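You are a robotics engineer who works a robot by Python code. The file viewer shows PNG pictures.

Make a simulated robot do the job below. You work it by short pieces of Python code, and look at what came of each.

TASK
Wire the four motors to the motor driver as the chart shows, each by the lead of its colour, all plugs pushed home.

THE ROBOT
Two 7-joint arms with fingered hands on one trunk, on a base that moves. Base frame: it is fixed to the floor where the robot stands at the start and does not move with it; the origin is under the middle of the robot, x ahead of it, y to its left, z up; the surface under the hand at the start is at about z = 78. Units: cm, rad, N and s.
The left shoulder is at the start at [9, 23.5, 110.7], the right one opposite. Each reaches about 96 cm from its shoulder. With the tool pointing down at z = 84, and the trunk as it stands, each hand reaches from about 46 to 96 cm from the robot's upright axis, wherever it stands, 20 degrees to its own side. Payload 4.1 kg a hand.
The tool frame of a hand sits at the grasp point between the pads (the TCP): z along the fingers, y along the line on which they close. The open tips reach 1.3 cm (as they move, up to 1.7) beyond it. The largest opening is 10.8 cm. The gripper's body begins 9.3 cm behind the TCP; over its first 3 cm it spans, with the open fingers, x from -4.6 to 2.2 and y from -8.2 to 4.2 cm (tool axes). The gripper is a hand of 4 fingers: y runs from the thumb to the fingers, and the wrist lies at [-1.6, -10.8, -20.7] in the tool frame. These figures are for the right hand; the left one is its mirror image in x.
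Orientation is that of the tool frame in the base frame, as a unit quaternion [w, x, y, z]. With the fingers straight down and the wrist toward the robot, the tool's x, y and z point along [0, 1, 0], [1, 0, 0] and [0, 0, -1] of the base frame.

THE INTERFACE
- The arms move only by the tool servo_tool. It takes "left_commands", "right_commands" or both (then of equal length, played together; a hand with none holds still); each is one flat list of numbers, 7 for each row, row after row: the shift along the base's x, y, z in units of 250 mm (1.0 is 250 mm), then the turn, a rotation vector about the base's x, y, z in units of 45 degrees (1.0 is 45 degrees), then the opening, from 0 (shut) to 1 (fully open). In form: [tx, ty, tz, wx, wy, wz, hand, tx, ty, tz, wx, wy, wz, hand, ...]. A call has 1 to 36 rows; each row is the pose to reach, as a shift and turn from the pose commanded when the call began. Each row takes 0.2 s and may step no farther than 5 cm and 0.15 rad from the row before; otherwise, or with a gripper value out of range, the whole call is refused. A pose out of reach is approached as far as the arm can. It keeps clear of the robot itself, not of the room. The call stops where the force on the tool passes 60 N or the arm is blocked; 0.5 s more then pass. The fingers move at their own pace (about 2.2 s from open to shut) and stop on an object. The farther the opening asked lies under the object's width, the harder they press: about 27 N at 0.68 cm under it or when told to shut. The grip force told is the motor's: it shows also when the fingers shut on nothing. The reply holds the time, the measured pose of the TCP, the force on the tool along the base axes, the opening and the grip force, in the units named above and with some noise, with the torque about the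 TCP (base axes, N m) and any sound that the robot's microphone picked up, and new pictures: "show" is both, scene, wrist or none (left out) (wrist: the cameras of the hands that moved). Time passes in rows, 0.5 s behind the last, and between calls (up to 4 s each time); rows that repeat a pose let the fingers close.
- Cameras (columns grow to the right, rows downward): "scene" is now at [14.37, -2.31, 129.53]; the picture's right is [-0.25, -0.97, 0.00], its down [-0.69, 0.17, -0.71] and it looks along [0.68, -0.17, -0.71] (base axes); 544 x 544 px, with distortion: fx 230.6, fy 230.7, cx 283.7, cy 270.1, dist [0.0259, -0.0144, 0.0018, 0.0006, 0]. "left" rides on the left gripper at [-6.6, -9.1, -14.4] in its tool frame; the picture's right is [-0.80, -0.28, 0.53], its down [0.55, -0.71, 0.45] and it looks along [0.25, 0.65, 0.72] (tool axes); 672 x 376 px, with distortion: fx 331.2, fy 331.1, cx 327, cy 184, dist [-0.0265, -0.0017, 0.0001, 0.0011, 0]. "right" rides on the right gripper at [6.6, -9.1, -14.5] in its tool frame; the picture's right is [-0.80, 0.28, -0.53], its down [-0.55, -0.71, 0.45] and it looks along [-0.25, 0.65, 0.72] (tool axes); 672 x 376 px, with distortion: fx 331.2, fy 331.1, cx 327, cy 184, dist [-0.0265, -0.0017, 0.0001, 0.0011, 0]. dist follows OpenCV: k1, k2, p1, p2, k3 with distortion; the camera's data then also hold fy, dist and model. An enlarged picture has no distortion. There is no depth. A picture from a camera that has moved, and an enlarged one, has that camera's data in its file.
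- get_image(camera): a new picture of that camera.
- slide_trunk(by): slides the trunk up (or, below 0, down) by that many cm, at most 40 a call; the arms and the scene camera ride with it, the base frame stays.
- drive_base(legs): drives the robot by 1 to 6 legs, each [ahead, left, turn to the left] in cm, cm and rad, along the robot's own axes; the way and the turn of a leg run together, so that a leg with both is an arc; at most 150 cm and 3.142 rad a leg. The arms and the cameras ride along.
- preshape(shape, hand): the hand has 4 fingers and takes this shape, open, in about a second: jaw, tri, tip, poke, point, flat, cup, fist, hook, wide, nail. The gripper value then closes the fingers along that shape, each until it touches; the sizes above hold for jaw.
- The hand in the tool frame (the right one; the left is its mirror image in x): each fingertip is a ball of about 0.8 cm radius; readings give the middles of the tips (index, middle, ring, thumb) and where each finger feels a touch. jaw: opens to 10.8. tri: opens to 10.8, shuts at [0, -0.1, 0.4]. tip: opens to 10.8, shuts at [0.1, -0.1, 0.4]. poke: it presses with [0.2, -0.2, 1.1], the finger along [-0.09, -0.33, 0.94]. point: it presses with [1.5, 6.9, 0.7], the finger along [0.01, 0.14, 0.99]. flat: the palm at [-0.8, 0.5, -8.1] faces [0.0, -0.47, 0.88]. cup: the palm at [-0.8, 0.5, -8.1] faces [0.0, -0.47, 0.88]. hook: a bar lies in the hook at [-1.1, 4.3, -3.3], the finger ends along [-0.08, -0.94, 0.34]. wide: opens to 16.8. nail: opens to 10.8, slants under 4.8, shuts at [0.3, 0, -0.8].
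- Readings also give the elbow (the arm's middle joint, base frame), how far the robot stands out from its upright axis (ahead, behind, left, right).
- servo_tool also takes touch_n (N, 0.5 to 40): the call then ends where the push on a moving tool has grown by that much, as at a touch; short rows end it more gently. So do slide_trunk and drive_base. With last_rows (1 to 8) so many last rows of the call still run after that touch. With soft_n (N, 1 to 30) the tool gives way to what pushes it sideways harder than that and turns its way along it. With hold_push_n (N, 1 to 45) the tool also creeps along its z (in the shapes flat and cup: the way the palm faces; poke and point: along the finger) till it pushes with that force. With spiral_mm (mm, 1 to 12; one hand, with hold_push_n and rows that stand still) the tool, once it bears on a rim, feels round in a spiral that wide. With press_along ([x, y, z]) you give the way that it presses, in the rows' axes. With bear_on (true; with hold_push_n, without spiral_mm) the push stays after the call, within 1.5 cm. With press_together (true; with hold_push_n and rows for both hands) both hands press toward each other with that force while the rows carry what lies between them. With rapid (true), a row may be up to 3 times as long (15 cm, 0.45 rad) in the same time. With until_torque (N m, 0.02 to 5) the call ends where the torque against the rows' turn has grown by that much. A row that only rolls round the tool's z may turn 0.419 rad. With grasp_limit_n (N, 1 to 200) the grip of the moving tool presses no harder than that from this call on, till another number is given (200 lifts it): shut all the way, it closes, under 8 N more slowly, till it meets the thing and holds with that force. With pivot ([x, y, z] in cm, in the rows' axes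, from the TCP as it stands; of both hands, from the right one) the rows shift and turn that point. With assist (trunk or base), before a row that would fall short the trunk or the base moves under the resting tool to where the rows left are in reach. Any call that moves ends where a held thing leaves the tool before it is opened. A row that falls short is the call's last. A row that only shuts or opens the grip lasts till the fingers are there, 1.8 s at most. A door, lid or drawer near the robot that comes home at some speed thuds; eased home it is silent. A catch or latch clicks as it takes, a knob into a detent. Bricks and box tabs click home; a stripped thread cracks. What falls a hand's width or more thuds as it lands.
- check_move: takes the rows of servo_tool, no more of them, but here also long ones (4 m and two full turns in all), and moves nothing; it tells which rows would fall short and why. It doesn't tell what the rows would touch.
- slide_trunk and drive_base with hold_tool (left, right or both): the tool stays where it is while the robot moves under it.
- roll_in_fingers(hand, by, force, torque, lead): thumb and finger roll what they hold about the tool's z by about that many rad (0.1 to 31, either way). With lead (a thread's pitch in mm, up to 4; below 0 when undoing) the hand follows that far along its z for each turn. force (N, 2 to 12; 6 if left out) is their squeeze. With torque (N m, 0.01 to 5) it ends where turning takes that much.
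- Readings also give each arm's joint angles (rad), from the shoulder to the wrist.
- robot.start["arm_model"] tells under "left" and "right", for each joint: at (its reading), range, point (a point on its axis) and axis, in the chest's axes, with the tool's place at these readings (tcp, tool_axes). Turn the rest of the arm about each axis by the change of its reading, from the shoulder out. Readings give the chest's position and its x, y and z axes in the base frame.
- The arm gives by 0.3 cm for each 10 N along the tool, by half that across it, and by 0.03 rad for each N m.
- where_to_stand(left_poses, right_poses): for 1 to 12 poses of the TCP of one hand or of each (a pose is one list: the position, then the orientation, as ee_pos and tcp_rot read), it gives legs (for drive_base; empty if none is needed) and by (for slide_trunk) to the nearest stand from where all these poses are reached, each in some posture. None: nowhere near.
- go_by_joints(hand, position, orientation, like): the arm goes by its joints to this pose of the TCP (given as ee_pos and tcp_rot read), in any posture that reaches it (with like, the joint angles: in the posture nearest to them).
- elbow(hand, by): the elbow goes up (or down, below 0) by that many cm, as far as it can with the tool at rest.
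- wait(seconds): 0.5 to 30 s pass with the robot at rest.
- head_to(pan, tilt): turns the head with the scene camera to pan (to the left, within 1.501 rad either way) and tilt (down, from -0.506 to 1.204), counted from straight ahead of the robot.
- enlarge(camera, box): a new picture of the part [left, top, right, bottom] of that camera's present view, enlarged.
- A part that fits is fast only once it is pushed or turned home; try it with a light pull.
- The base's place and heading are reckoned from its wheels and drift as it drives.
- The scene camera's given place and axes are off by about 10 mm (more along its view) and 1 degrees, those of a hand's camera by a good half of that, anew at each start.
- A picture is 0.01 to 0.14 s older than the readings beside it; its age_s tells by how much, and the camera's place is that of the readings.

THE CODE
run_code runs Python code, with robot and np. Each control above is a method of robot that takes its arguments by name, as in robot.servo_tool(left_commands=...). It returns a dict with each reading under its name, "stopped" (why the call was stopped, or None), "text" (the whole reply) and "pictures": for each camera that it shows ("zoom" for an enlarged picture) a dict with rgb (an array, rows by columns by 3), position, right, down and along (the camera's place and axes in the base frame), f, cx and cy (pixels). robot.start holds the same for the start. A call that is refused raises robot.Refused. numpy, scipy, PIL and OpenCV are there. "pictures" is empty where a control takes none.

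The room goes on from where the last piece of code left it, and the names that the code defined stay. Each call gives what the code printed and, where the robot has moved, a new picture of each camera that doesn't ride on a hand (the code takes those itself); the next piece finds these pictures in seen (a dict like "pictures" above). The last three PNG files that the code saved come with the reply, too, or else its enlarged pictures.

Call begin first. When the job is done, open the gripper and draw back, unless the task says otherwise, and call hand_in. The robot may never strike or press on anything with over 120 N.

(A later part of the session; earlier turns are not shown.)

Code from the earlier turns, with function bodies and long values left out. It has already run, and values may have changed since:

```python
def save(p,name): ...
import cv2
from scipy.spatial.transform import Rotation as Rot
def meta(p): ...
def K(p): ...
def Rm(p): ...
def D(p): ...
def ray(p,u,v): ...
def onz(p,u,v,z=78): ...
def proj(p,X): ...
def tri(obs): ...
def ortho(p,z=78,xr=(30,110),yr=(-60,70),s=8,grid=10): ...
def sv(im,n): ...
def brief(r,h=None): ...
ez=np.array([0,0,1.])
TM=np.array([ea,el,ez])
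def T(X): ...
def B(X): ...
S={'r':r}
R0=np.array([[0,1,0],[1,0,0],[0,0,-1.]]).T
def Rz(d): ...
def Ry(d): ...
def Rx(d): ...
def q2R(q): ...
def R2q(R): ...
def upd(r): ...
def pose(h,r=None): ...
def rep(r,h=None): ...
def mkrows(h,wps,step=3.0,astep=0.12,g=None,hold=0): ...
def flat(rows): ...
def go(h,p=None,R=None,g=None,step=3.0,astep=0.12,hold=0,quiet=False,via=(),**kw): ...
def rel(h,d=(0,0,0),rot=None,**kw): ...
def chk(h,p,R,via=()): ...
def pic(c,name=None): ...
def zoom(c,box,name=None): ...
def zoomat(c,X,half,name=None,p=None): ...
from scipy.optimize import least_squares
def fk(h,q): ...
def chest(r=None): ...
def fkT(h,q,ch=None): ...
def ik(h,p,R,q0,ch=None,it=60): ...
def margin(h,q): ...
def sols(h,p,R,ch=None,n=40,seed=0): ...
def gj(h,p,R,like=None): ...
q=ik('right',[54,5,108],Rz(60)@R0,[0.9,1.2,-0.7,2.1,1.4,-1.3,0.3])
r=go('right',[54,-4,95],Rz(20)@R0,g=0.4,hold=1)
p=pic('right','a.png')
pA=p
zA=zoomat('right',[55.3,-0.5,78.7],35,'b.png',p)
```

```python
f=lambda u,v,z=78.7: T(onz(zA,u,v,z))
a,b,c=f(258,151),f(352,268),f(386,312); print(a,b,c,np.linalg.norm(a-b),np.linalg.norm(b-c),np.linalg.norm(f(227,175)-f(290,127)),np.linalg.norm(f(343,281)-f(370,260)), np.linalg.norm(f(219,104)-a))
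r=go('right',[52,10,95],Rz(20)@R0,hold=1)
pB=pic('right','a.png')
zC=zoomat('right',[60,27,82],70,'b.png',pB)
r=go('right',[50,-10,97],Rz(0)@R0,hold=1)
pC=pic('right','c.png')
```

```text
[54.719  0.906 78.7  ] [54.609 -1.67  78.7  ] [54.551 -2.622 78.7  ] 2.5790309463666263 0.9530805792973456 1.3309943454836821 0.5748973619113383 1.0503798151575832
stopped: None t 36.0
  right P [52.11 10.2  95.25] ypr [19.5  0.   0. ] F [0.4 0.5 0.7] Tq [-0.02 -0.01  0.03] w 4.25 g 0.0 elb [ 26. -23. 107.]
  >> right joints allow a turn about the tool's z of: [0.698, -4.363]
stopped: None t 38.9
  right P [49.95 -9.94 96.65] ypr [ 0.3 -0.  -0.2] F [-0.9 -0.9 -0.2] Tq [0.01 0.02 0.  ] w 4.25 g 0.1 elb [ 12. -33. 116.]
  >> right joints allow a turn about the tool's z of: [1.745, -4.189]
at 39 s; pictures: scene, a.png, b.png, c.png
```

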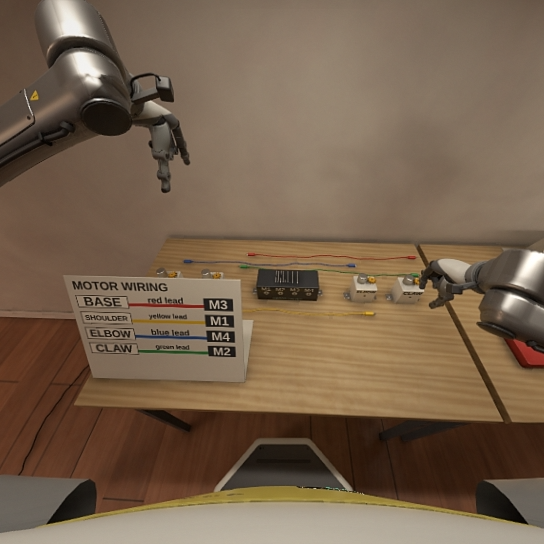

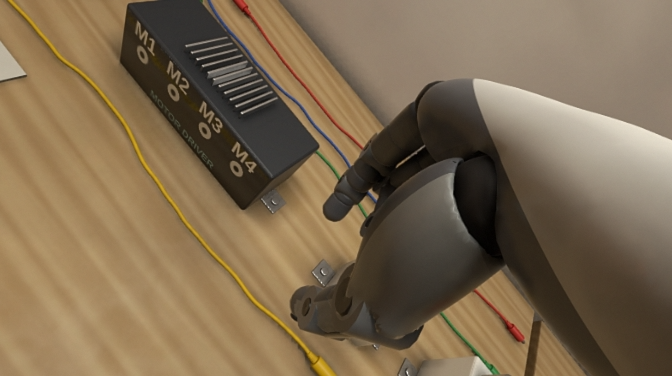

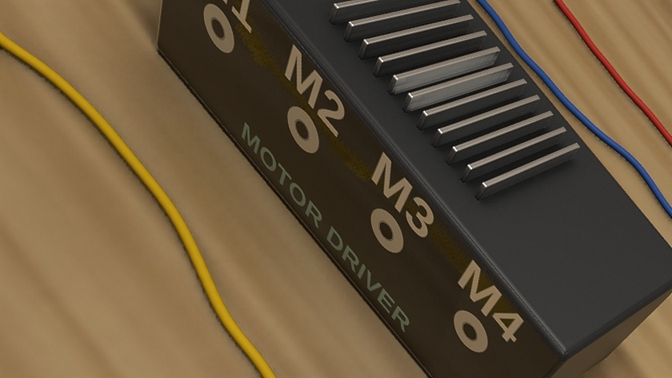

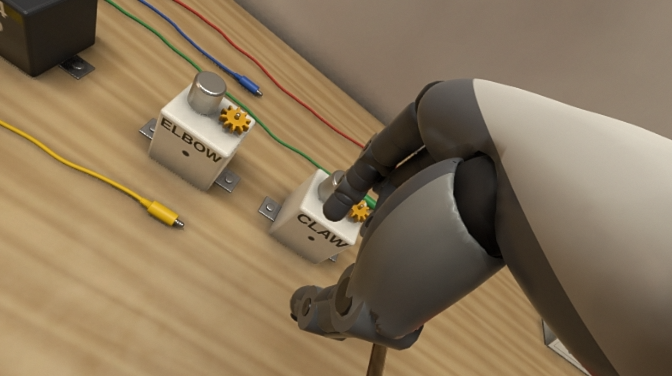

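```python
import time
views=[]
def grab(h):
    r=upd(robot.wait(seconds=0.5)); p=pic(h); views.append((h,p,pose(h))); return p
grab('right')
for P,R in [([52,0,100],Rz(-15)@R0),([54,8,102],Rz(10)@R0),([56,4,100],Rz(40)@R0),([62,8,104],Rz(70)@R0),([60,14,100],Rz(90)@R0),([58,10,102],Rz(60)@R0@Rx(-20)),([56,8,104],Rz(30)@R0@Ry(20)),([54,4,104],Rz(30)@R0@Ry(-15)),([54,6,108],Rz(25)@R0@Rx(-15))]:
    r=go('right',P,R,quiet=True); grab('right'); print(pose('right')[0],T(r['right_elbow']))
ims=[v[1]['rgb'] for v in views]
sv(np.vstack([np.hstack([cv2.resize(i,(448,250)) for i in ims[k:k+3]]) for k in (1,4,7)]),'a.png')
```

```text
[ 52.093  -0.127 100.3  ] [ 24.452 -26.282 109.5  ]
[ 53.886   8.104 101.78 ] [ 28.912 -23.978 110.54 ]
[ 55.943   3.907 100.13 ] [ 25.08  -28.923 115.35 ]
[ 62.222   7.985 104.19 ] [ 33.329 -24.207 118.38 ]
[59.937 14.114 99.77 ] [ 36.228 -19.848 115.75 ]
[ 57.849   9.85  101.98 ] [ 24.279 -27.823 112.19 ]
[ 55.966   7.972 103.97 ] [ 26.526 -27.641 114.54 ]
[ 54.22    4.099 104.09 ] [ 27.585 -27.317 115.87 ]
[ 54.066   6.085 107.96 ] [ 22.702 -29.403 114.15 ]
at 65 s; pictures: scene, a.png
```

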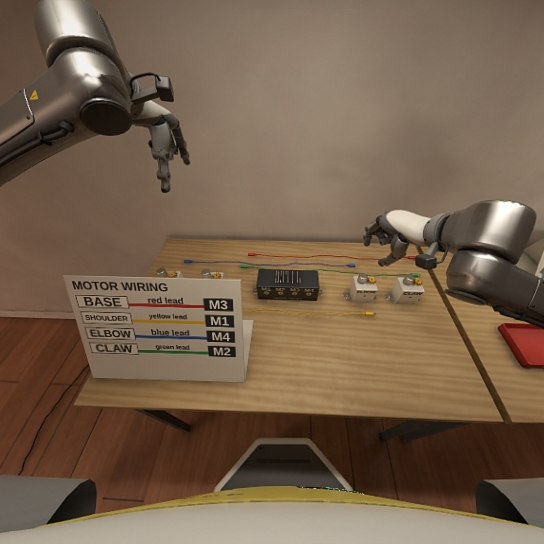

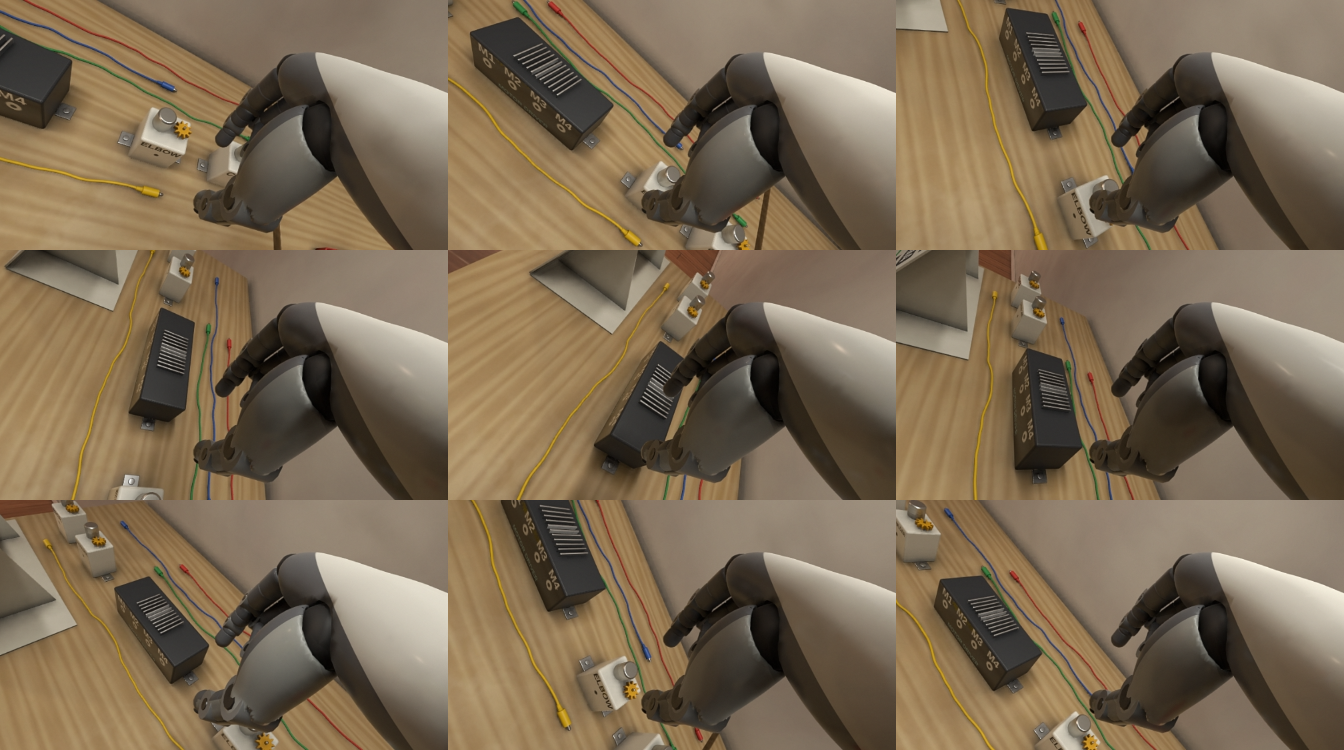

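```python
CAL={'right':np.zeros(6),'left':np.zeros(6),'scene':np.zeros(6)}
def corr(p,c,ref=None):
    # c: rotvec (cam axes), translation (cam axes) of the unzoomed camera 'ref'
    ref=ref or p; M=Rm(ref).T
    dR=M@Rot.from_rotvec(c[:3]).as_matrix()@M.T
    q=dict(p); q['position']=np.array(p['position'])+M@c[3:]
    Mp=dR@Rm(p).T; q['right'],q['down'],q['along']=Mp.T; return q
def handmask(h):
    m=np.full((376,672),255,np.uint8)
    poly=np.array([[672,100],[480,65],[410,70],[400,95],[335,150],[310,215],[280,290],[285,376],[672,376]])
    if h=='left': poly[:,0]=660-poly[:,0]; poly[poly<0]=0
    cv2.fillPoly(m,[poly],0); return m
sift=cv2.SIFT_create(contrastThreshold=0.015)
def feats(p,m=None):
    g=cv2.cvtColor(p['rgb'],cv2.COLOR_RGB2GRAY); k,d=sift.detectAndCompute(g,m)
    return np.array([x.pt for x in k])-0.25,d
def rays(p,uv):
    xy=cv2.undistortPoints(np.array(uv,float).reshape(-1,1,2),K(p),D(p))[:,0]
    d=np.c_[xy,np.ones(len(xy))]@Rm(p); return d/np.linalg.norm(d,axis=1)[:,None]
def pairres(p,q,u,v):
    d1,d2=rays(p,u),rays(q,v); b=np.array(q['position'])-np.array(p['position'])
    n=np.cross(d1,d2); nn=np.linalg.norm(n,axis=1)
    t1=np.einsum('ij,ij->i',np.cross(b,d2),n)/nn**2; t2=np.einsum('ij,ij->i',np.cross(b,d1),n)/nn**2
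    e=(n@b)/nn/np.sqrt(t1**2+t2**2)*331
    return e,np.array(p['position'])+d1*t1[:,None]
def matchall(ps,m):
    F=[feats(p,m) for p in ps]; out=[]; bf=cv2.BFMatcher()
    for i in range(len(ps)):
        for j in range(i+1,len(ps)):
            mm=[a for a,b in bf.knnMatch(F[i][1],F[j][1],k=2) if a.distance<0.7*b.distance]
            if len(mm)<3: continue
            u=F[i][0][[a.queryIdx for a in mm]]; v=F[j][0][[a.trainIdx for a in mm]]
            e,X=pairres(ps[i],ps[j],u,v); ok=(np.abs(e)<8)&(X[:,2]>75)&(X[:,2]<92)
            if ok.sum()>2: out.append((i,j,u[ok],v[ok]))
    return out
PS=[v[1] for v in views]+[pA,pB]
MT=matchall(PS,handmask('right')); print(len(MT),sum(len(m[2]) for m in MT))
def resf(c,PS,MT):
    Q=[corr(p,c) for p in PS]
    return np.concatenate([pairres(Q[i],Q[j],u,v)[0] for i,j,u,v in MT]+[c[:3]/0.01*0.5,c[3:]/0.6*0.5])
print(np.median(np.abs(resf(np.zeros(6),PS,MT))))
o=least_squares(resf,np.zeros(6),args=(PS,MT),loss='cauchy',f_scale=0.5,x_scale=[.01]*3+[.5]*3); print(o.x,np.median(np.abs(o.fun)))
print(np.sqrt(np.diag(np.linalg.inv(o.jac.T@o.jac)))*0.5)
Q=[corr(p,o.x) for p in PS]; X=np.vstack([pairres(Q[i],Q[j],u,v)[1] for i,j,u,v in MT])
print(np.histogram(X[:,2],bins=np.arange(76,90,0.4)))
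```

```text
61 1602
1.5979812589581004
[-0.01   0.014 -0.011 -0.21   0.072  0.326] 0.4693857243678643
[0.001 0.001 0.001 0.043 0.043 0.034]
(array([ 17,  36,  57,  79, 151, 149, 110,  70,  59,  38,  24,  32,  23,  34,  25,  26,  40,  39,  40,  30,  49,  45,  65,  58,  62,  41,  51,  21,  17,  13,
         9,  12,   5,   2]), array([76. , 76.4, 76.8, 77.2, 77.6, 78. , 78.4, 78.8, 79.2, 79.6, 80. , 80.4, 80.8, 81.2, 81.6, 82. , 82.4, 82.8, 83.2, 83.6, 84. , 84.4, 84.8, 85.2, 85.6,
       86. , 86.4, 86.8, 87.2, 87.6, 88. , 88.4, 88.8, 89.2, 89.6]))
at 65 s; pictures: none, as the robot has not moved
```

```python
CAL['right']=o.x.copy()
def cp(c,name=None):
    p=pic(c,name); q=corr(p,CAL[c]); q['raw']=p; q['cam']=c; return q
def cz(p,X,half,name=None):
    u,v=proj(p,B(X))[0]; H,W=p['rgb'].shape[:2]
    hw=half*W/H; u=min(max(u,hw),W-hw); v=min(max(v,half),H-half)
    z=zoom(p['cam'],[u-hw,v-half,u+hw,v+half],name)
    return corr(z,CAL[p['cam']],p['raw'])
def rect(p,C,eu,ev,hu,hv,s=40):
    us=np.arange(-hu*s,hu*s+1)/s; vs=np.arange(-hv*s,hv*s+1)/s
    U,V=np.meshgrid(us,vs); P=np.array(C)+U[...,None]*np.array(eu)+V[...,None]*np.array(ev)
    uv=proj(p,B(P.reshape(-1,3))).astype(np.float32)
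    return cv2.remap(p['rgb'],uv[:,0].reshape(U.shape),uv[:,1].reshape(U.shape),cv2.INTER_CUBIC)
def ona(p,u,v,a):
    o,d=ray(p,u,v); o,d=T(o),T(d); return o+d*(a-o[0])/d[0]
def triT(obs):
    X,e=tri(obs); return T(X),np.round(e,2)
cA,cB,cC=[corr(p,CAL['right']) for p in (pA,pB,pC)]
print('M4',triT([(cA,127,58),(cB,236,169)]),'M3',triT([(cA,96,19),(cB,205,130)]))
print('ELB',triT([(cA,252,215.5),(cC,186,153.5)]))
print('can top',triT([(cA,296,156),(cC,209,83)]),'gear',triT([(cA,313,193),(cC,237,117)]))
print('plug',triT([(cA,212,271),(cC,162,213)]))
ims=[rect(q,[60.3,27,82],[0,-1,0],[0,0,-1],12,5,20) for q in [Q[2],Q[3],Q[6],Q[9],cB,Q[1]]]
sv(np.vstack([np.hstack(ims[:2]),np.hstack(ims[2:4]),np.hstack(ims[4:])]),'a.png')
```

```text
M4 (array([59.906, 19.182, 82.4  ]), array([0.05, 0.05])) M3 (array([60.103, 24.043, 82.34 ]), array([0., 0.]))
ELB (array([60.791,  0.644, 80.133]), array([0.01, 0.01]))
can top (array([63.121,  1.97 , 88.054]), array([0.03, 0.03])) gear (array([63.919, -1.485, 85.718]), array([0.04, 0.04]))
plug (array([54.825, -0.997, 78.525]), array([0.03, 0.03]))
at 65 s; pictures: a.png
```

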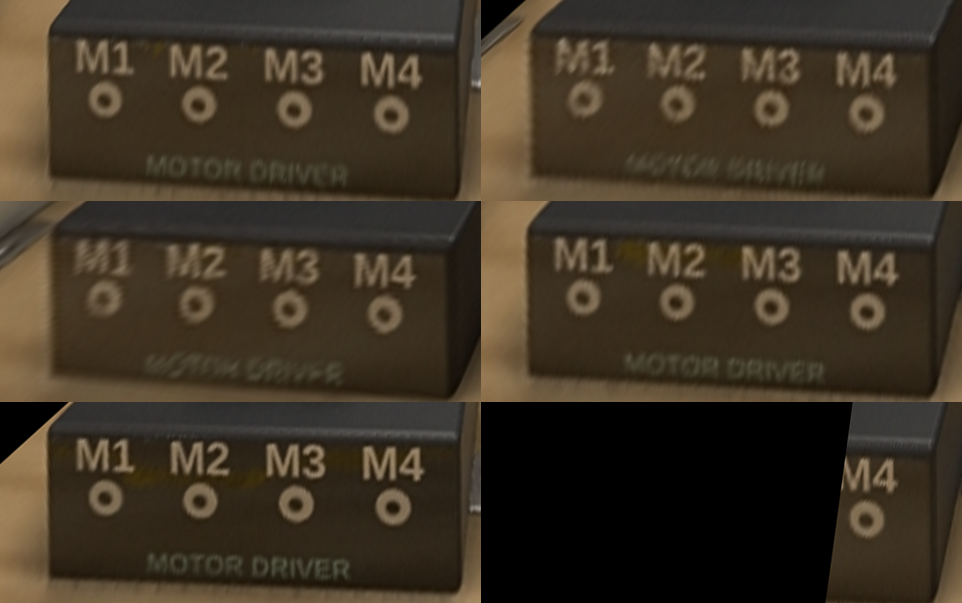

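```python
SK={'M1':[60.5,33.6,82.3],'M2':[60.3,28.8,82.3],'M3':[60.1,24.0,82.3],'M4':[59.9,19.2,82.3],'ELBOW':[59.8,0.6,82.0],'CLAW':[59.3,-14,82.0]}
OBS={k:[] for k in SK}
def visible(p,X):
    u,v=proj(p,B(X))[0]
    return 15<u<660 and 15<v<360 and handmask(p['cam'])[int(v),int(u)]>0
def shoot(h,keys):
    upd(robot.wait(seconds=0.5)); p=cp(h); got=[]
    for k in keys:
        if visible(p,SK[k]): OBS[k].append(cz(p,SK[k],40)); got.append(k)
    print(T(p['position']),got); return p
for P,R in [([55,18,96],Rz(20)@R0@Rx(0)),([54,10,94],Rz(55)@R0),([50,-8,94],Rz(10)@R0),([54,-12,94],Rz(60)@R0),([50,-22,95],Rz(0)@R0),([53,-24,94],Rz(55)@R0)]:
    r=go('right',P,R,quiet=True); shoot('right',list(SK)); print(T(r['right_elbow']))
rows=[]
for k in SK:
    ims=[rect(q,SK[k],[0,-1,0],[0,0,-1],2.5,2.5,30) for q in OBS[k]][:7]
    ims+=[np.zeros_like(ims[0])]*(7-len(ims)); rows.append(np.hstack(ims))
sv(np.vstack(rows),'a.png')
```

```text
[ 44.194  21.164 110.142] ['M1', 'M2', 'M3', 'M4']
[ 32.412 -16.743 105.47 ]
[ 43.232   6.644 107.91 ] ['M1', 'M2', 'M3', 'M4']
[ 27.184 -26.63  113.14 ]
[ 39.8    -2.885 108.151] ['ELBOW']
[ 12.692 -33.223 116.69 ]
[ 43.973 -16.556 108.192] ['M3', 'M4', 'ELBOW']
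[ 18.336 -33.282 123.83 ]
[ 40.903 -15.274 108.841] ['ELBOW', 'CLAW']
[  9.107 -35.032 128.42 ]
[ 42.389 -27.425 107.951] ['ELBOW', 'CLAW']
[ 15.388 -34.603 126.43 ]
at 91 s; pictures: scene, a.png
```

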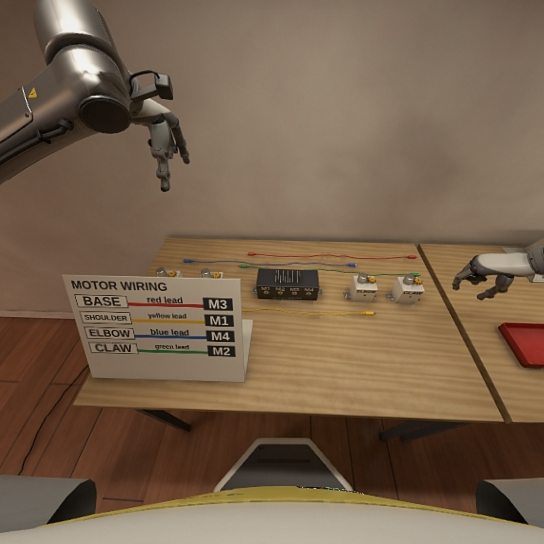

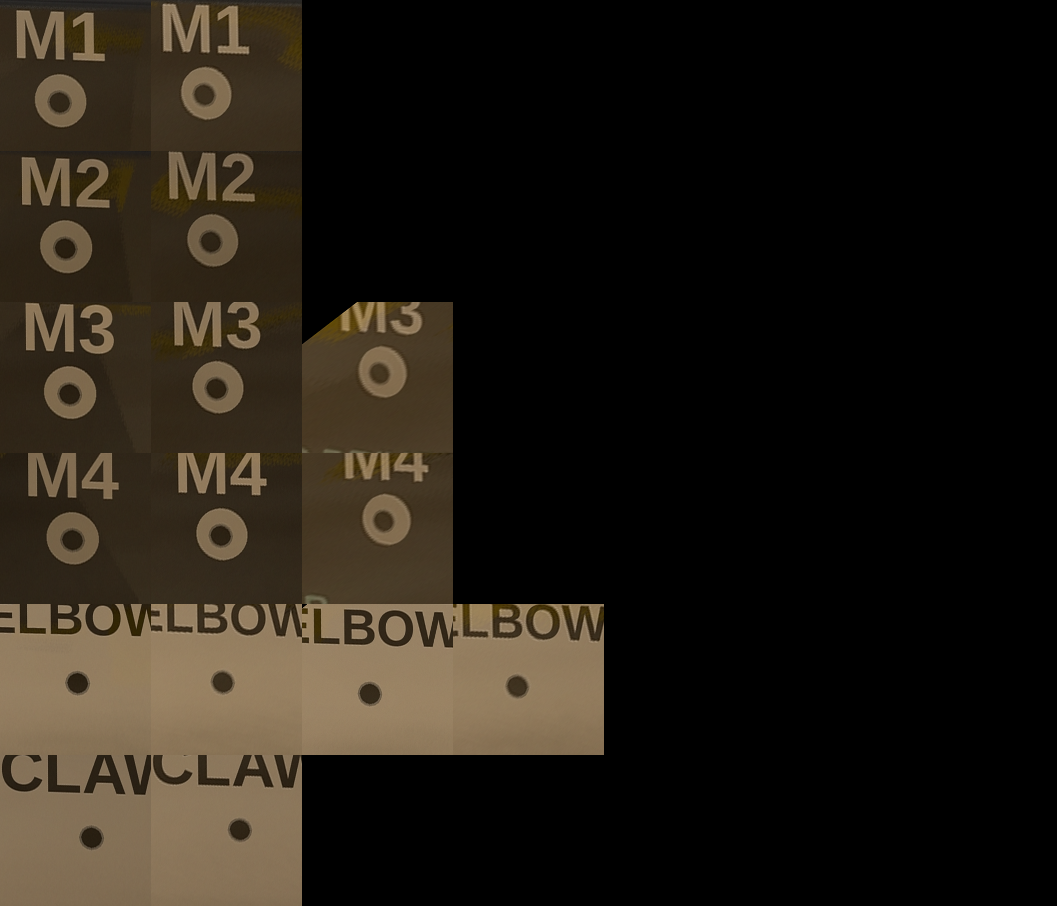

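```python
def findhole(q,C,s=30,h=2.0):
    im=rect(q,C,[0,-1,0],[0,0,-1],h,h,s); g=cv2.cvtColor(im,cv2.COLOR_RGB2GRAY).astype(np.float32)
    n=int(0.65*s); yy,xx=np.mgrid[-n:n+1,-n:n+1]; rr=np.hypot(xx,yy)/s
    inner=(rr<0.32).astype(np.float32); outer=((rr>0.42)&(rr<0.63)).astype(np.float32)
    sc=cv2.filter2D(g,-1,outer/outer.sum()-inner/inner.sum())
    sc[:n]=0;sc[-n:]=0;sc[:,:n]=0;sc[:,-n:]=0
    v,u=np.unravel_index(np.argmax(sc),sc.shape)
    w=np.clip(sc[v-4:v+5,u-4:u+5]-0.85*sc[v,u],0,None); yy,xx=np.mgrid[-4:5,-4:5]
    u=u+(w*xx).sum()/w.sum(); v=v+(w*yy).sum()/w.sum()
    X=np.array(C)+np.array([0,-(u/s-h),-(v/s-h)]); return proj(q,B(X))[0],X
for k in SK:
    ob=[(q,*findhole(q,SK[k])[0]) for q in OBS[k]]
    print(k,triT(ob))
print(S['r']['chest position'],S['r']['chest axes'],S['r']['robot x, y, heading'])
```

```text
M1 (array([60.111, 33.782, 82.17 ]), array([0.04, 0.04]))
M2 (array([59.995, 28.967, 82.181]), array([0.04, 0.04]))
M3 (array([60.005, 24.158, 82.193]), array([0.14, 0.07, 0.21]))
M4 (array([59.872, 19.317, 82.222]), array([0.13, 0.07, 0.19]))
ELBOW (array([59.504,  0.492, 82.203]), array([0.04, 0.1 , 0.15, 0.01]))
CLAW (array([ 59.118, -14.543,  82.157]), array([0.07, 0.07]))
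[10.85, 24.55, 127.01] [[0.9186, -0.3952, -0.0036], [0.3952, 0.9186, 0.0011], [0.0029, -0.0024, 1.0]] [10.49, 25.05, -0.408]
at 91 s; pictures: none, as the robot has not moved
```

```python
TH=-0.4333
ea=np.array([np.cos(TH),np.sin(TH),0]); el=np.array([-np.sin(TH),np.cos(TH),0]); TMold=TM.copy(); TM=np.array([ea,el,ez])
for k in SK:
    SK[k]=T(np.array(SK[k])@TMold)
    ob=[(q,*findhole(q,SK[k])[0]) for q in OBS[k]]; SK[k]=triT(ob)[0]; print(k,SK[k])
r=go('right',[58,-10,112],Rz(70)@R0,quiet=True)
r=go('right',[58,20,128],Rz(80)@R0,g=0.22,hold=2)
r=upd(robot.head_to(pan=-0.15,tilt=0.25)); ps=cp('scene')
P,R=pose('right'); print(r['right_fingertips'])
z=cz(ps,P-R[:,2]*10-R[:,1]*5,110)
def gridimg(im,hu,hv,s,u0=0,v0=0,step=2):
    im=np.ascontiguousarray(im); ov=im.copy()
    for x in np.arange(np.ceil((u0-hu)/step)*step,u0+hu+1e-6,step):
        u=int(round((x-u0+hu)*s)); cv2.line(ov,(u,0),(u,im.shape[0]),(0,255,255),1)
        for i in (im,ov): cv2.putText(i,'%g'%x,(u+2,12),0,0.4,(255,255,255),1)
    for y in np.arange(np.ceil((v0-hv)/step)*step,v0+hv+1e-6,step):
        v=int(round((y-v0+hv)*s)); cv2.line(ov,(0,v),(im.shape[1],v),(0,255,255),1)
        for i in (im,ov): cv2.putText(i,'%g'%y,(2,v-2),0,0.4,(255,255,255),1)
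    return cv2.addWeighted(im,0.7,ov,0.3,0)
sv(gridimg(rect(z,P-R[:,2]*12-R[:,1]*6,-R[:,1],R[:,2],16,16,25),16,16,25,6,-12),'a.png')
```

```text
M1 [59.483 34.877 82.17 ]
M2 [59.455 30.061 82.18 ]
M3 [59.553 25.252 82.194]
M4 [59.508 20.409 82.222]
ELBOW [59.485  1.581 82.203]
CLAW [ 59.375 -13.458  82.157]
stopped: None t 98.9
  right P [ 57.87  20.2  128.22] ypr [80.  -0.1  0.4] F [-0.2  0.6 -0.9] Tq [ 0.    0.02 -0.01] w 2.38 g 0.1 elb [ 41. -17. 133.]
  >> left_mean force: [-0.13, -0.23, 0.06]
  >> right_mean force: [-0.16, 0.13, -0.13]
  >> right joints allow a turn about the tool's z of: [3.665, -2.618]
[[0.05, 1.91, 0.38], [-1.04, -0.35, -5.07], [-2.6, -0.69, -6.02], [-0.08, -2.01, 0.27]]
at 101 s; pictures: scene, a.png
```

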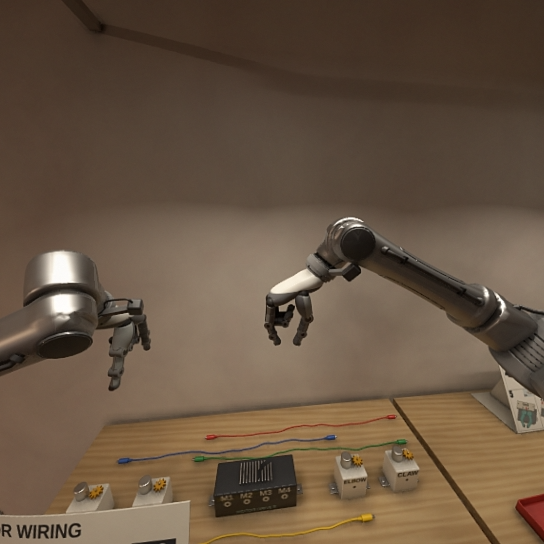

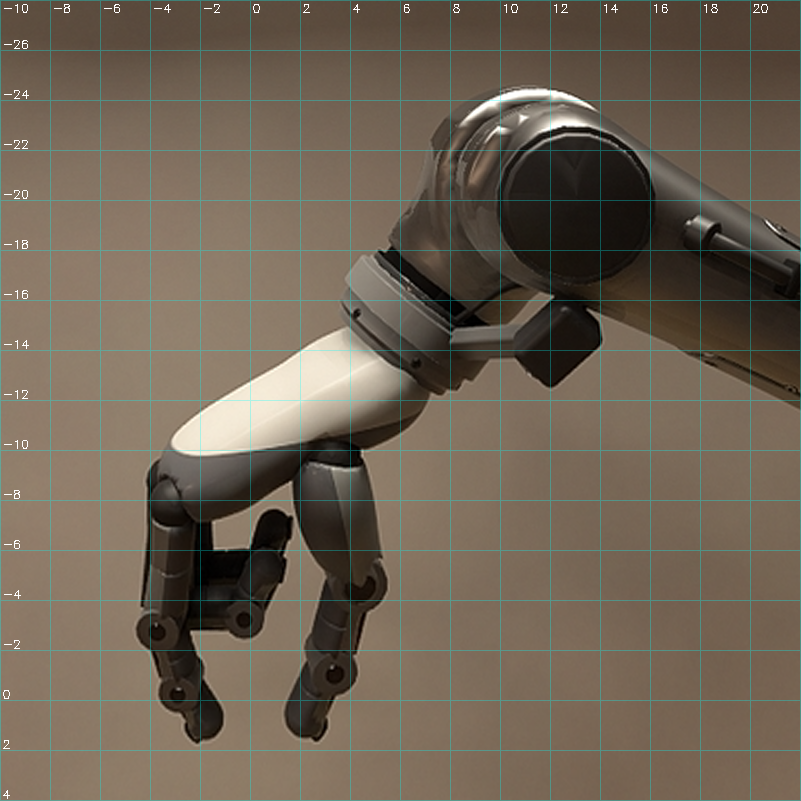

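```python
r=go('right',[55,24,134],Rz(170)@R0,g=0.13,hold=2)
ps=cp('scene'); P,R=pose('right'); print(r['right_fingertips'],T(ps['position']),r['right_joint angles'])
z=cz(ps,P-R[:,2]*10-R[:,1]*5,110)
sv(gridimg(rect(z,P-R[:,2]*12+R[:,1]*2,R[:,0],R[:,2],14,16,25),14,16,25,0,-12),'a.png')
sv(gridimg(rect(z,P-R[:,2]*12-R[:,1]*10,R[:,0],R[:,2],14,16,25),14,16,25,0,-12),'b.png')
```

```text
stopped: None t 106.9
  right P [ 55.06  23.8  133.74] ypr [170.1  -0.1   0.1] F [-1.1  0.3 -0.2] Tq [-0.    0.01 -0.02] w 1.24 g 0.1 elb [ 43.  -1. 148.]
  >> left_mean force: [0.37, -0.1, 0.01]
  >> right_mean force: [0.13, 0.06, -0.17]
  >> right joints allow a turn about the tool's z of: [5.236, -0.175]
[[0.06, 1.4, 0.39], [-0.9, -0.39, -5.16], [-2.6, -0.69, -6.02], [0.02, -1.66, 0.29]] [ 15.444  26.063 153.66 ] [1.946, 0.672, -1.23, 1.223, 2.627, -2.004, -1.649]
at 108 s; pictures: scene, a.png, b.png
```

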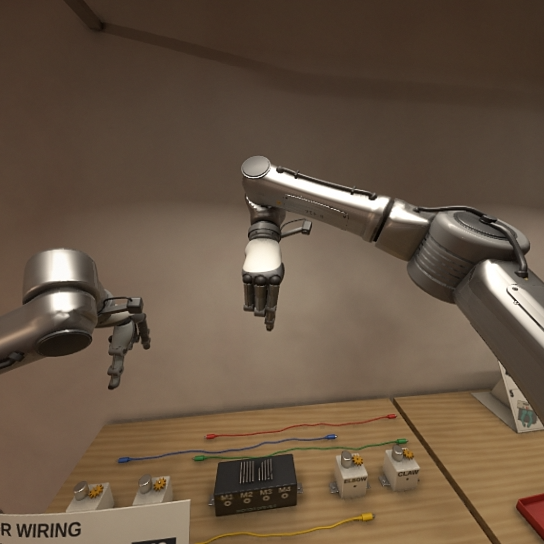

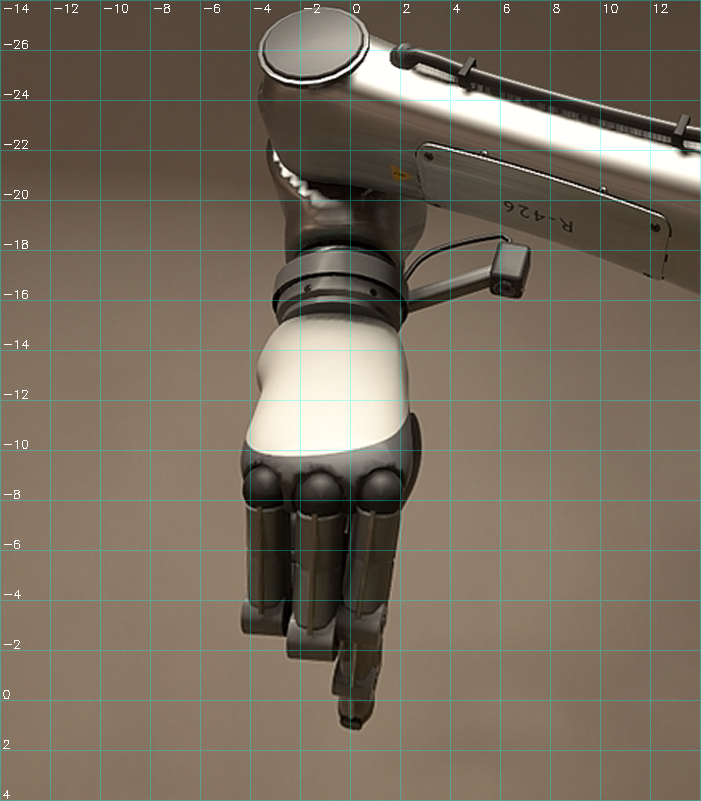

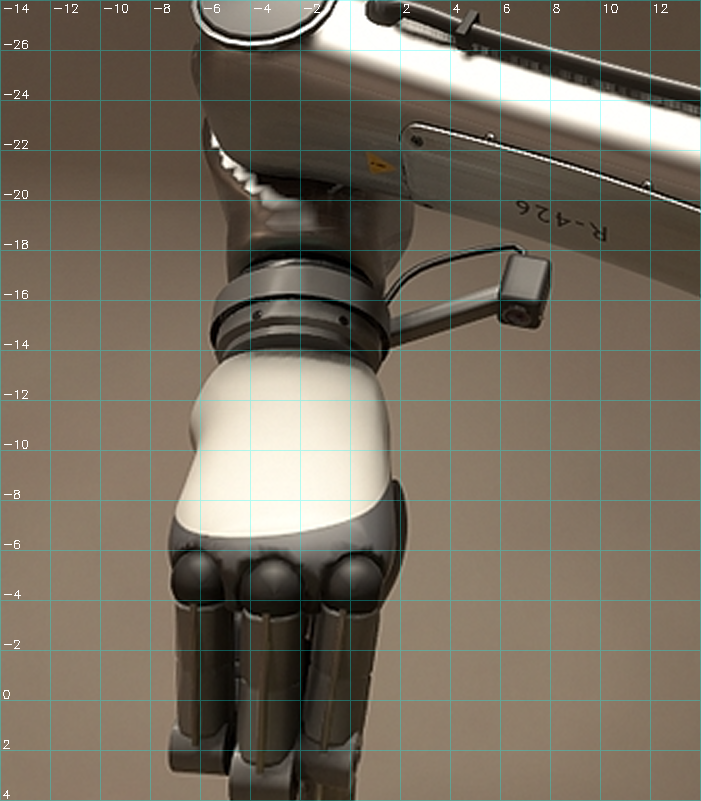

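```python
r=go('right',[56,5,115],Rz(60)@R0,quiet=True)
def RA(yaw,tilt,roll=0):  # tilt>0: ring side up; roll>0: index side up
    return Rz(yaw)@R0@Ry(-tilt)@Rx(-roll)
print(RA(0,15,5).round(2))
r=go('right',[52,0,88],RA(0,15,4),g=0.22,hold=2); print(r['right_joint angles'])
r=upd(robot.head_to(pan=-0.2,tilt=0.85))
p=cp('right','a.png'); z=cz(p,[54.8,0.5,78.65],45,'b.png')
def topview(z,C,h=3.5,s=60,zz=78.65):
    return gridimg(rect(z,[C[0],C[1],zz],[0,-1,0],[-1,0,0],h,h,s),h,h,s,-C[1],-C[0],1)
sv(topview(z,[54.8,0.5]),'c.png')
```

```text
[[ 0.    1.    0.09]
 [ 0.97  0.02 -0.26]
 [-0.26  0.08 -0.96]]
stopped: None t 117.2
  right P [52.09  0.07 87.76] ypr [  0.8  -3.7 -14.9] F [ 0.7 -0.1  0.2] Tq [0.01 0.   0.01] w 2.24 g 0.1 elb [ 33. -25. 125.]
  >> left_mean force: [0.08, -0.15, 0.05]
  >> right_mean force: [-0.21, -0.5, 0.06]
  >> right joints allow a turn about the tool's z of: [1.222, -1.396]
[1.115, 1.154, -1.934, 2.269, 0.127, -1.34, 1.827]
at 120 s; pictures: scene, a.png, b.png, c.png
```

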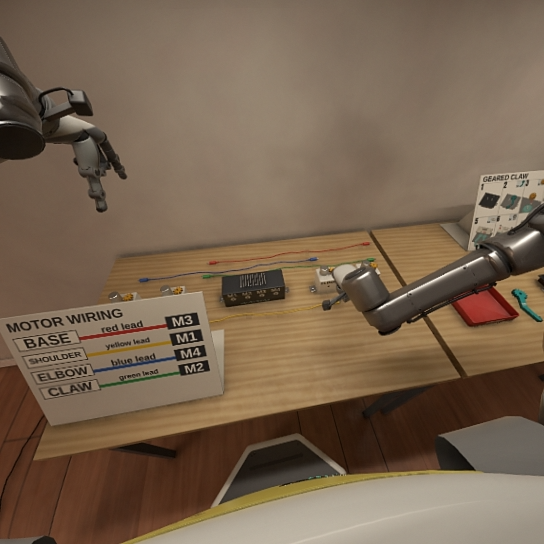

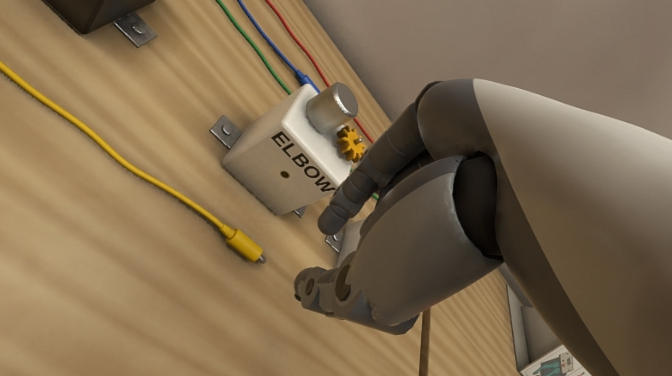

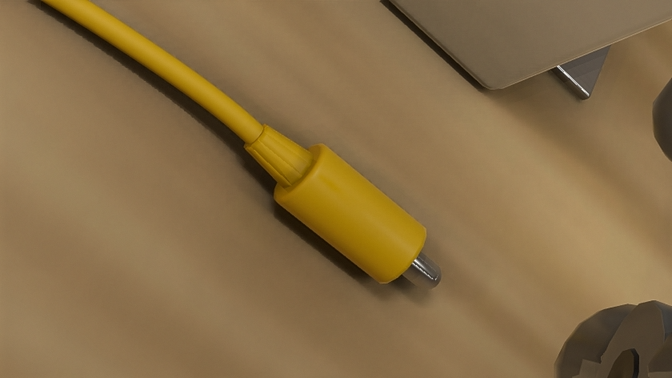

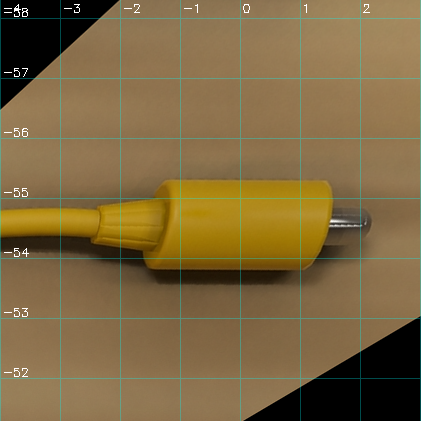

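```python
MID=np.array([0.04,-0.1,0.34])
def tcpfor(M,R): return np.array(M,float)-R@MID
def mid(h='right'): 
    P,R=pose(h); return P+R@MID
Rg=RA(0,15,3)
r=go('right',tcpfor([54.2,0.35,83],Rg),Rg,step=1.5,touch_n=4); print(mid())
r=go('right',tcpfor([54.35,0.35,80.3],Rg),Rg,step=1.0,touch_n=3); print(mid())
p=cp('right','a.png'); z=cz(p,[54.5,0,79],70,'b.png')
```

```text
stopped: None t 124.1
  right P [54.36  0.36 83.47] ypr [  1.   -2.7 -15.3] F [ 0.8 -0.2  0.4] Tq [-0.04  0.   -0.04] w 2.24 g 0.1 elb [ 35. -23. 122.]
  >> right joints allow a turn about the tool's z of: [1.396, -6.283]
[54.28   0.306 83.127]
stopped: None t 125.9
  right P [54.47  0.45 80.84] ypr [  1.   -3.2 -15.1] F [-0.2 -0.8 -0.3] Tq [0.01 0.04 0.01] w 2.24 g 0.1 elb [ 35. -23. 120.]
  >> right joints allow a turn about the tool's z of: [1.396, -6.283]
[54.394  0.402 80.496]
at 127 s; pictures: scene, a.png, b.png
```

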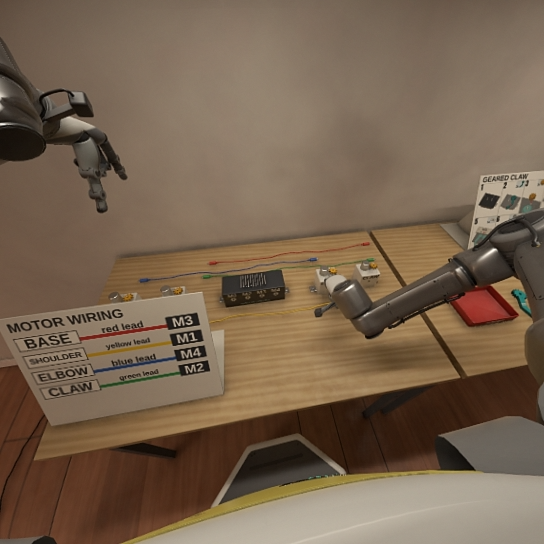

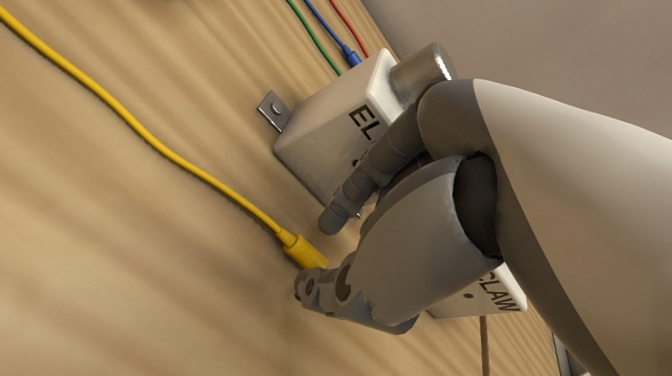

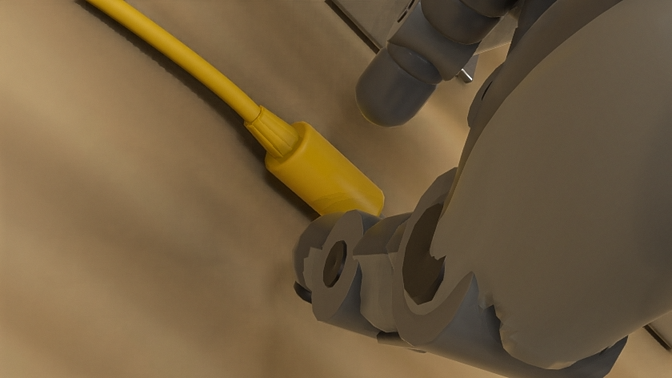

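```python
def tips(h='right',r=None):
    r=r or S['r']; P,R=pose(h,r); return np.array(r[h+'_fingertips'])@R.T+P
def drawsph(im,q,X,rad,col):
    u,v=proj(q,B(X))[0]; d=np.linalg.norm(B(X)-q['position']); cv2.circle(im,(int(u),int(v)),int(q['f']*rad/d),col,1)
def plugpts(C,d,L=2.55,r=0.65):
    # C: centre of the body's front face; d: axis
    d=np.array(d,float)/np.linalg.norm(d); e1=np.cross(d,[0.01,0.02,1]); e1/=np.linalg.norm(e1); e2=np.cross(d,e1)
    th=np.linspace(0,2*np.pi,40); cir=np.cos(th)[:,None]*e1+np.sin(th)[:,None]*e2; C=np.array(C,float)
    return [C+r*cir,C-L*d+r*cir,C+0.27*cir,C+0.73*d+0.27*cir,np.array([C+d*1.0,C-d*(L+1.0)])]
def drawplug(im,q,C,d,col=(0,255,255)):
    for c in plugpts(C,d): cv2.polylines(im,[(proj(q,B(c))*16).astype(np.int32)],False,col,1,cv2.LINE_AA,4)
r=go('right',tcpfor([54.4,0.35,78.3],Rg),Rg,step=0.25,touch_n=2); print(mid(),tips())
p=cp('right','a.png'); z=cz(p,[54.5,0,79],60)
im=z['rgb'].copy()
for i in (0,3): drawsph(im,z,tips()[i],0.8,(255,0,0))
drawplug(im,z,[54.55,-1.25,78.65],[0,-1,0]); sv(im,'b.png')
```

```text
stopped: stopped in row 7 (right hand): the force on the tool changed by as much as was asked; the commanded pose now lies on the row's line, as far along as the tool got t 130.7
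  right P [54.39  0.48 79.4 ] ypr [  1.   -3.1 -15.2] F [-0.9 -0.7  0.6] Tq [-0.01  0.02 -0.01] w 2.26 g 0.1 elb [ 35. -22. 120.]
  >> right joints allow a turn about the tool's z of: [1.396, -6.283]
  >> stopped in row 7 (right hand): the force on the tool changed by as much as was asked; the commanded pose now lies on the row's line, as far along as the tool got
[54.314  0.431 79.056] [[56.312  0.401 79.153]
 [53.71   0.956 84.586]
 [53.299 -0.592 85.833]
 [52.275  0.28  79.017]]
at 132 s; pictures: scene, a.png, b.png
```

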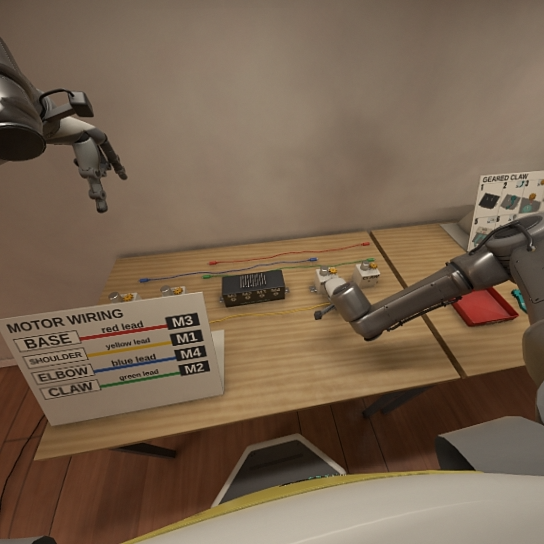

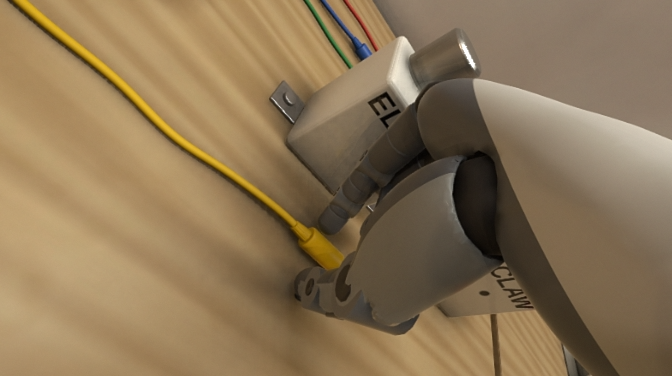

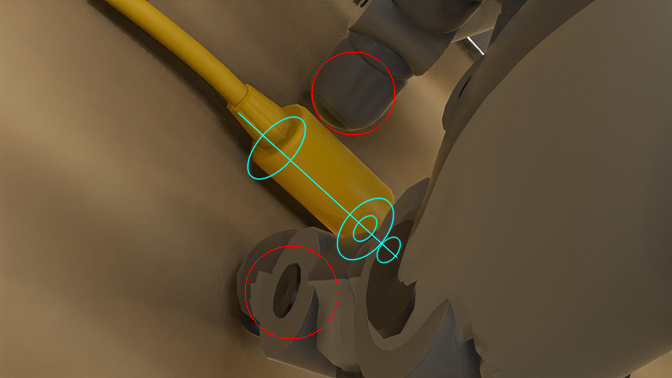

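```python
r=rel('right',[0,0,-0.15],hold=3); print(mid()); print(r['text'])
```

```text
stopped: None t 134.5
  right P [54.34  0.47 79.38] ypr [  0.4  -3.  -15.2] F [-0.4 -1.3  2.9] Tq [-0.    0.03  0.01] w 2.26 g 0.1 elb [ 35. -22. 119.]
  >> left_mean force: [-0.1, 0.06, 0.3]
  >> right_mean force: [0.13, -0.42, 2.29]
  >> right_touch: [-, -, -, [0.34, -2.49, 1.31]]
  >> right joints allow a turn about the tool's z of: [1.396, -6.283]
[54.262  0.42  79.037]
t: 134.5
left_ee_pos: [77.5, 21.06, 123.0]
left_tcp_rot: [-0.001, 0.835, 0.55, 0.0]
left_ft_force: [0.6, -0.5, -0.2]
left_mean force: [-0.1, 0.06, 0.3]
left_ft_torque: [0.01, 0.04, 0.01]
left_gripper_width: 10.15
left_grip_force: 0.1
left_shape: nail
left_fingertips: [[-0.03, 6.03, 0.28], [1.02, -0.45, -5.0], [2.7, -0.81, -6.02], [0.68, -6.1, 0.2]]
left_joint angles: [1.182, 1.107, -0.71, 2.155, 1.126, -1.681, 1.161]
left_elbow: [63.65, 57.54, 129.21]
right_ee_pos: [49.52, -22.39, 79.38]
right_tcp_rot: [0.093, 0.835, 0.534, -0.097]
right_ft_force: [-0.9, -1.0, 2.9]
right_mean force: [0.13, -0.42, 2.29]
right_ft_torque: [0.01, 0.03, 0.01]
right_gripper_width: 2.26
right_grip_force: 0.1
right_shape: tip
right_fingertips: [[-0.02, 1.9, 0.37], [-0.9, -0.39, -5.16], [-2.72, -0.76, -5.98], [-0.1, -2.0, 0.27]]
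right_touch: [-, -, -, [0.34, -2.49, 1.31]]
right_joint angles: [1.014, 1.009, -1.937, 2.009, 0.073, -1.239, 1.873]
right_elbow: [22.46, -34.87, 119.36]
right joints allow a turn about the tool's z of: [1.396, -6.283]
trunk travel left (down, up): [-78.7, 15.3]
robot x, y, heading: [10.49, 25.05, -0.408]
stands out: [70.2, 28.9, 58.7, 58.8]
chest position: [10.91, 24.89, 128.05]
chest axes: [[0.9185, -0.3953, -0.0038], [0.3953, 0.9186, 0.0], [0.0034, -0.0015, 1.0]]
head pan, tilt: [-0.202, 0.85]
at 135 s; pictures: scene
```

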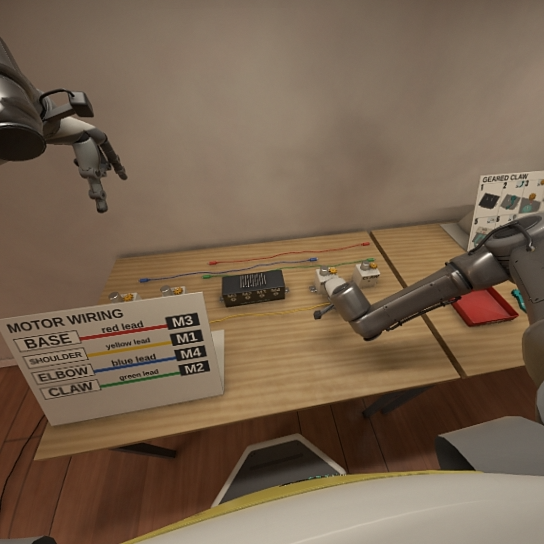

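```python
Rg=RA(0,15,0)
r=go('right',tcpfor([54.5,0.35,78.97],Rg),Rg,hold=2); print(mid(),tips()[[0,3]])
r=go('right',g=0.0,hold=4,grasp_limit_n=20); print(mid(),r['right_fingertips'])
r=rel('right',[-0.5,0,3],step=0.8,hold=2); print(mid(),r['right_fingertips'])
p=cp('right','a.png'); z=cz(p,mid(),50,'b.png')
```

```text
stopped: None t 137.7
  right P [54.58  0.38 79.43] ypr [ -0.   -0.1 -14.5] F [-0.   0.5  2.1] Tq [0.01 0.   0.02] w 2.4 g 0.0 elb [ 35. -23. 120.]
  >> left_mean force: [0.24, 0.13, 0.02]
  >> right_mean force: [-0.21, 0.44, 2.32]
  >> right_touch: [[0.47, 1.94, 1.28], -, -, [0.29, -2.44, 1.28]]
  >> right joints allow a turn about the tool's z of: [1.571, -6.283]
[54.484  0.337 79.091] [[56.484  0.27  79.081]
 [52.584  0.219 79.189]]
stopped: None t 139.5
  right P [54.73  0.3  79.43] ypr [ -0.   -0.2 -14.6] F [-0.5 -0.2  5.5] Tq [ 0.01 -0.    0.04] w 0.33 g 19.9 elb [ 35. -22. 120.]
  >> left_mean force: [-0.17, -0.08, -0.04]
  >> right_mean force: [0.58, -0.31, 4.14]
  >> right_touch: [[0.13, 0.58, 0.6], -, -, [0.1, -0.59, 0.5]]
  >> right joints allow a turn about the tool's z of: [1.571, -6.283]
[54.634  0.251 79.091] [[0.18, 1.02, 0.48], [-0.94, -0.37, -5.68], [-2.66, -0.71, -6.61], [0.03, -1.06, 0.35]]
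stopped: stopped in row 5 (right hand): the held thing left the tool; the commanded pose is now the measured one t 141.0
  right P [54.35  0.36 81.35] ypr [ -0.    0.  -14.6] F [ 0.2  0.2 -0.2] Tq [ 0.01  0.   -0.03] w 0.0 g 4.0 elb [ 35. -23. 121.]
  >> right joints allow a turn about the tool's z of: [1.396, -1.396]
  >> stopped in row 5 (right hand): the held thing left the tool; the commanded pose is now the measured one
[54.25   0.317 81.011] [[0.16, 0.6, 0.51], [-0.85, -0.36, -5.09], [-2.75, -0.69, -6.01], [0.08, -0.75, 0.28]]
at 142 s; pictures: scene, a.png, b.png
```

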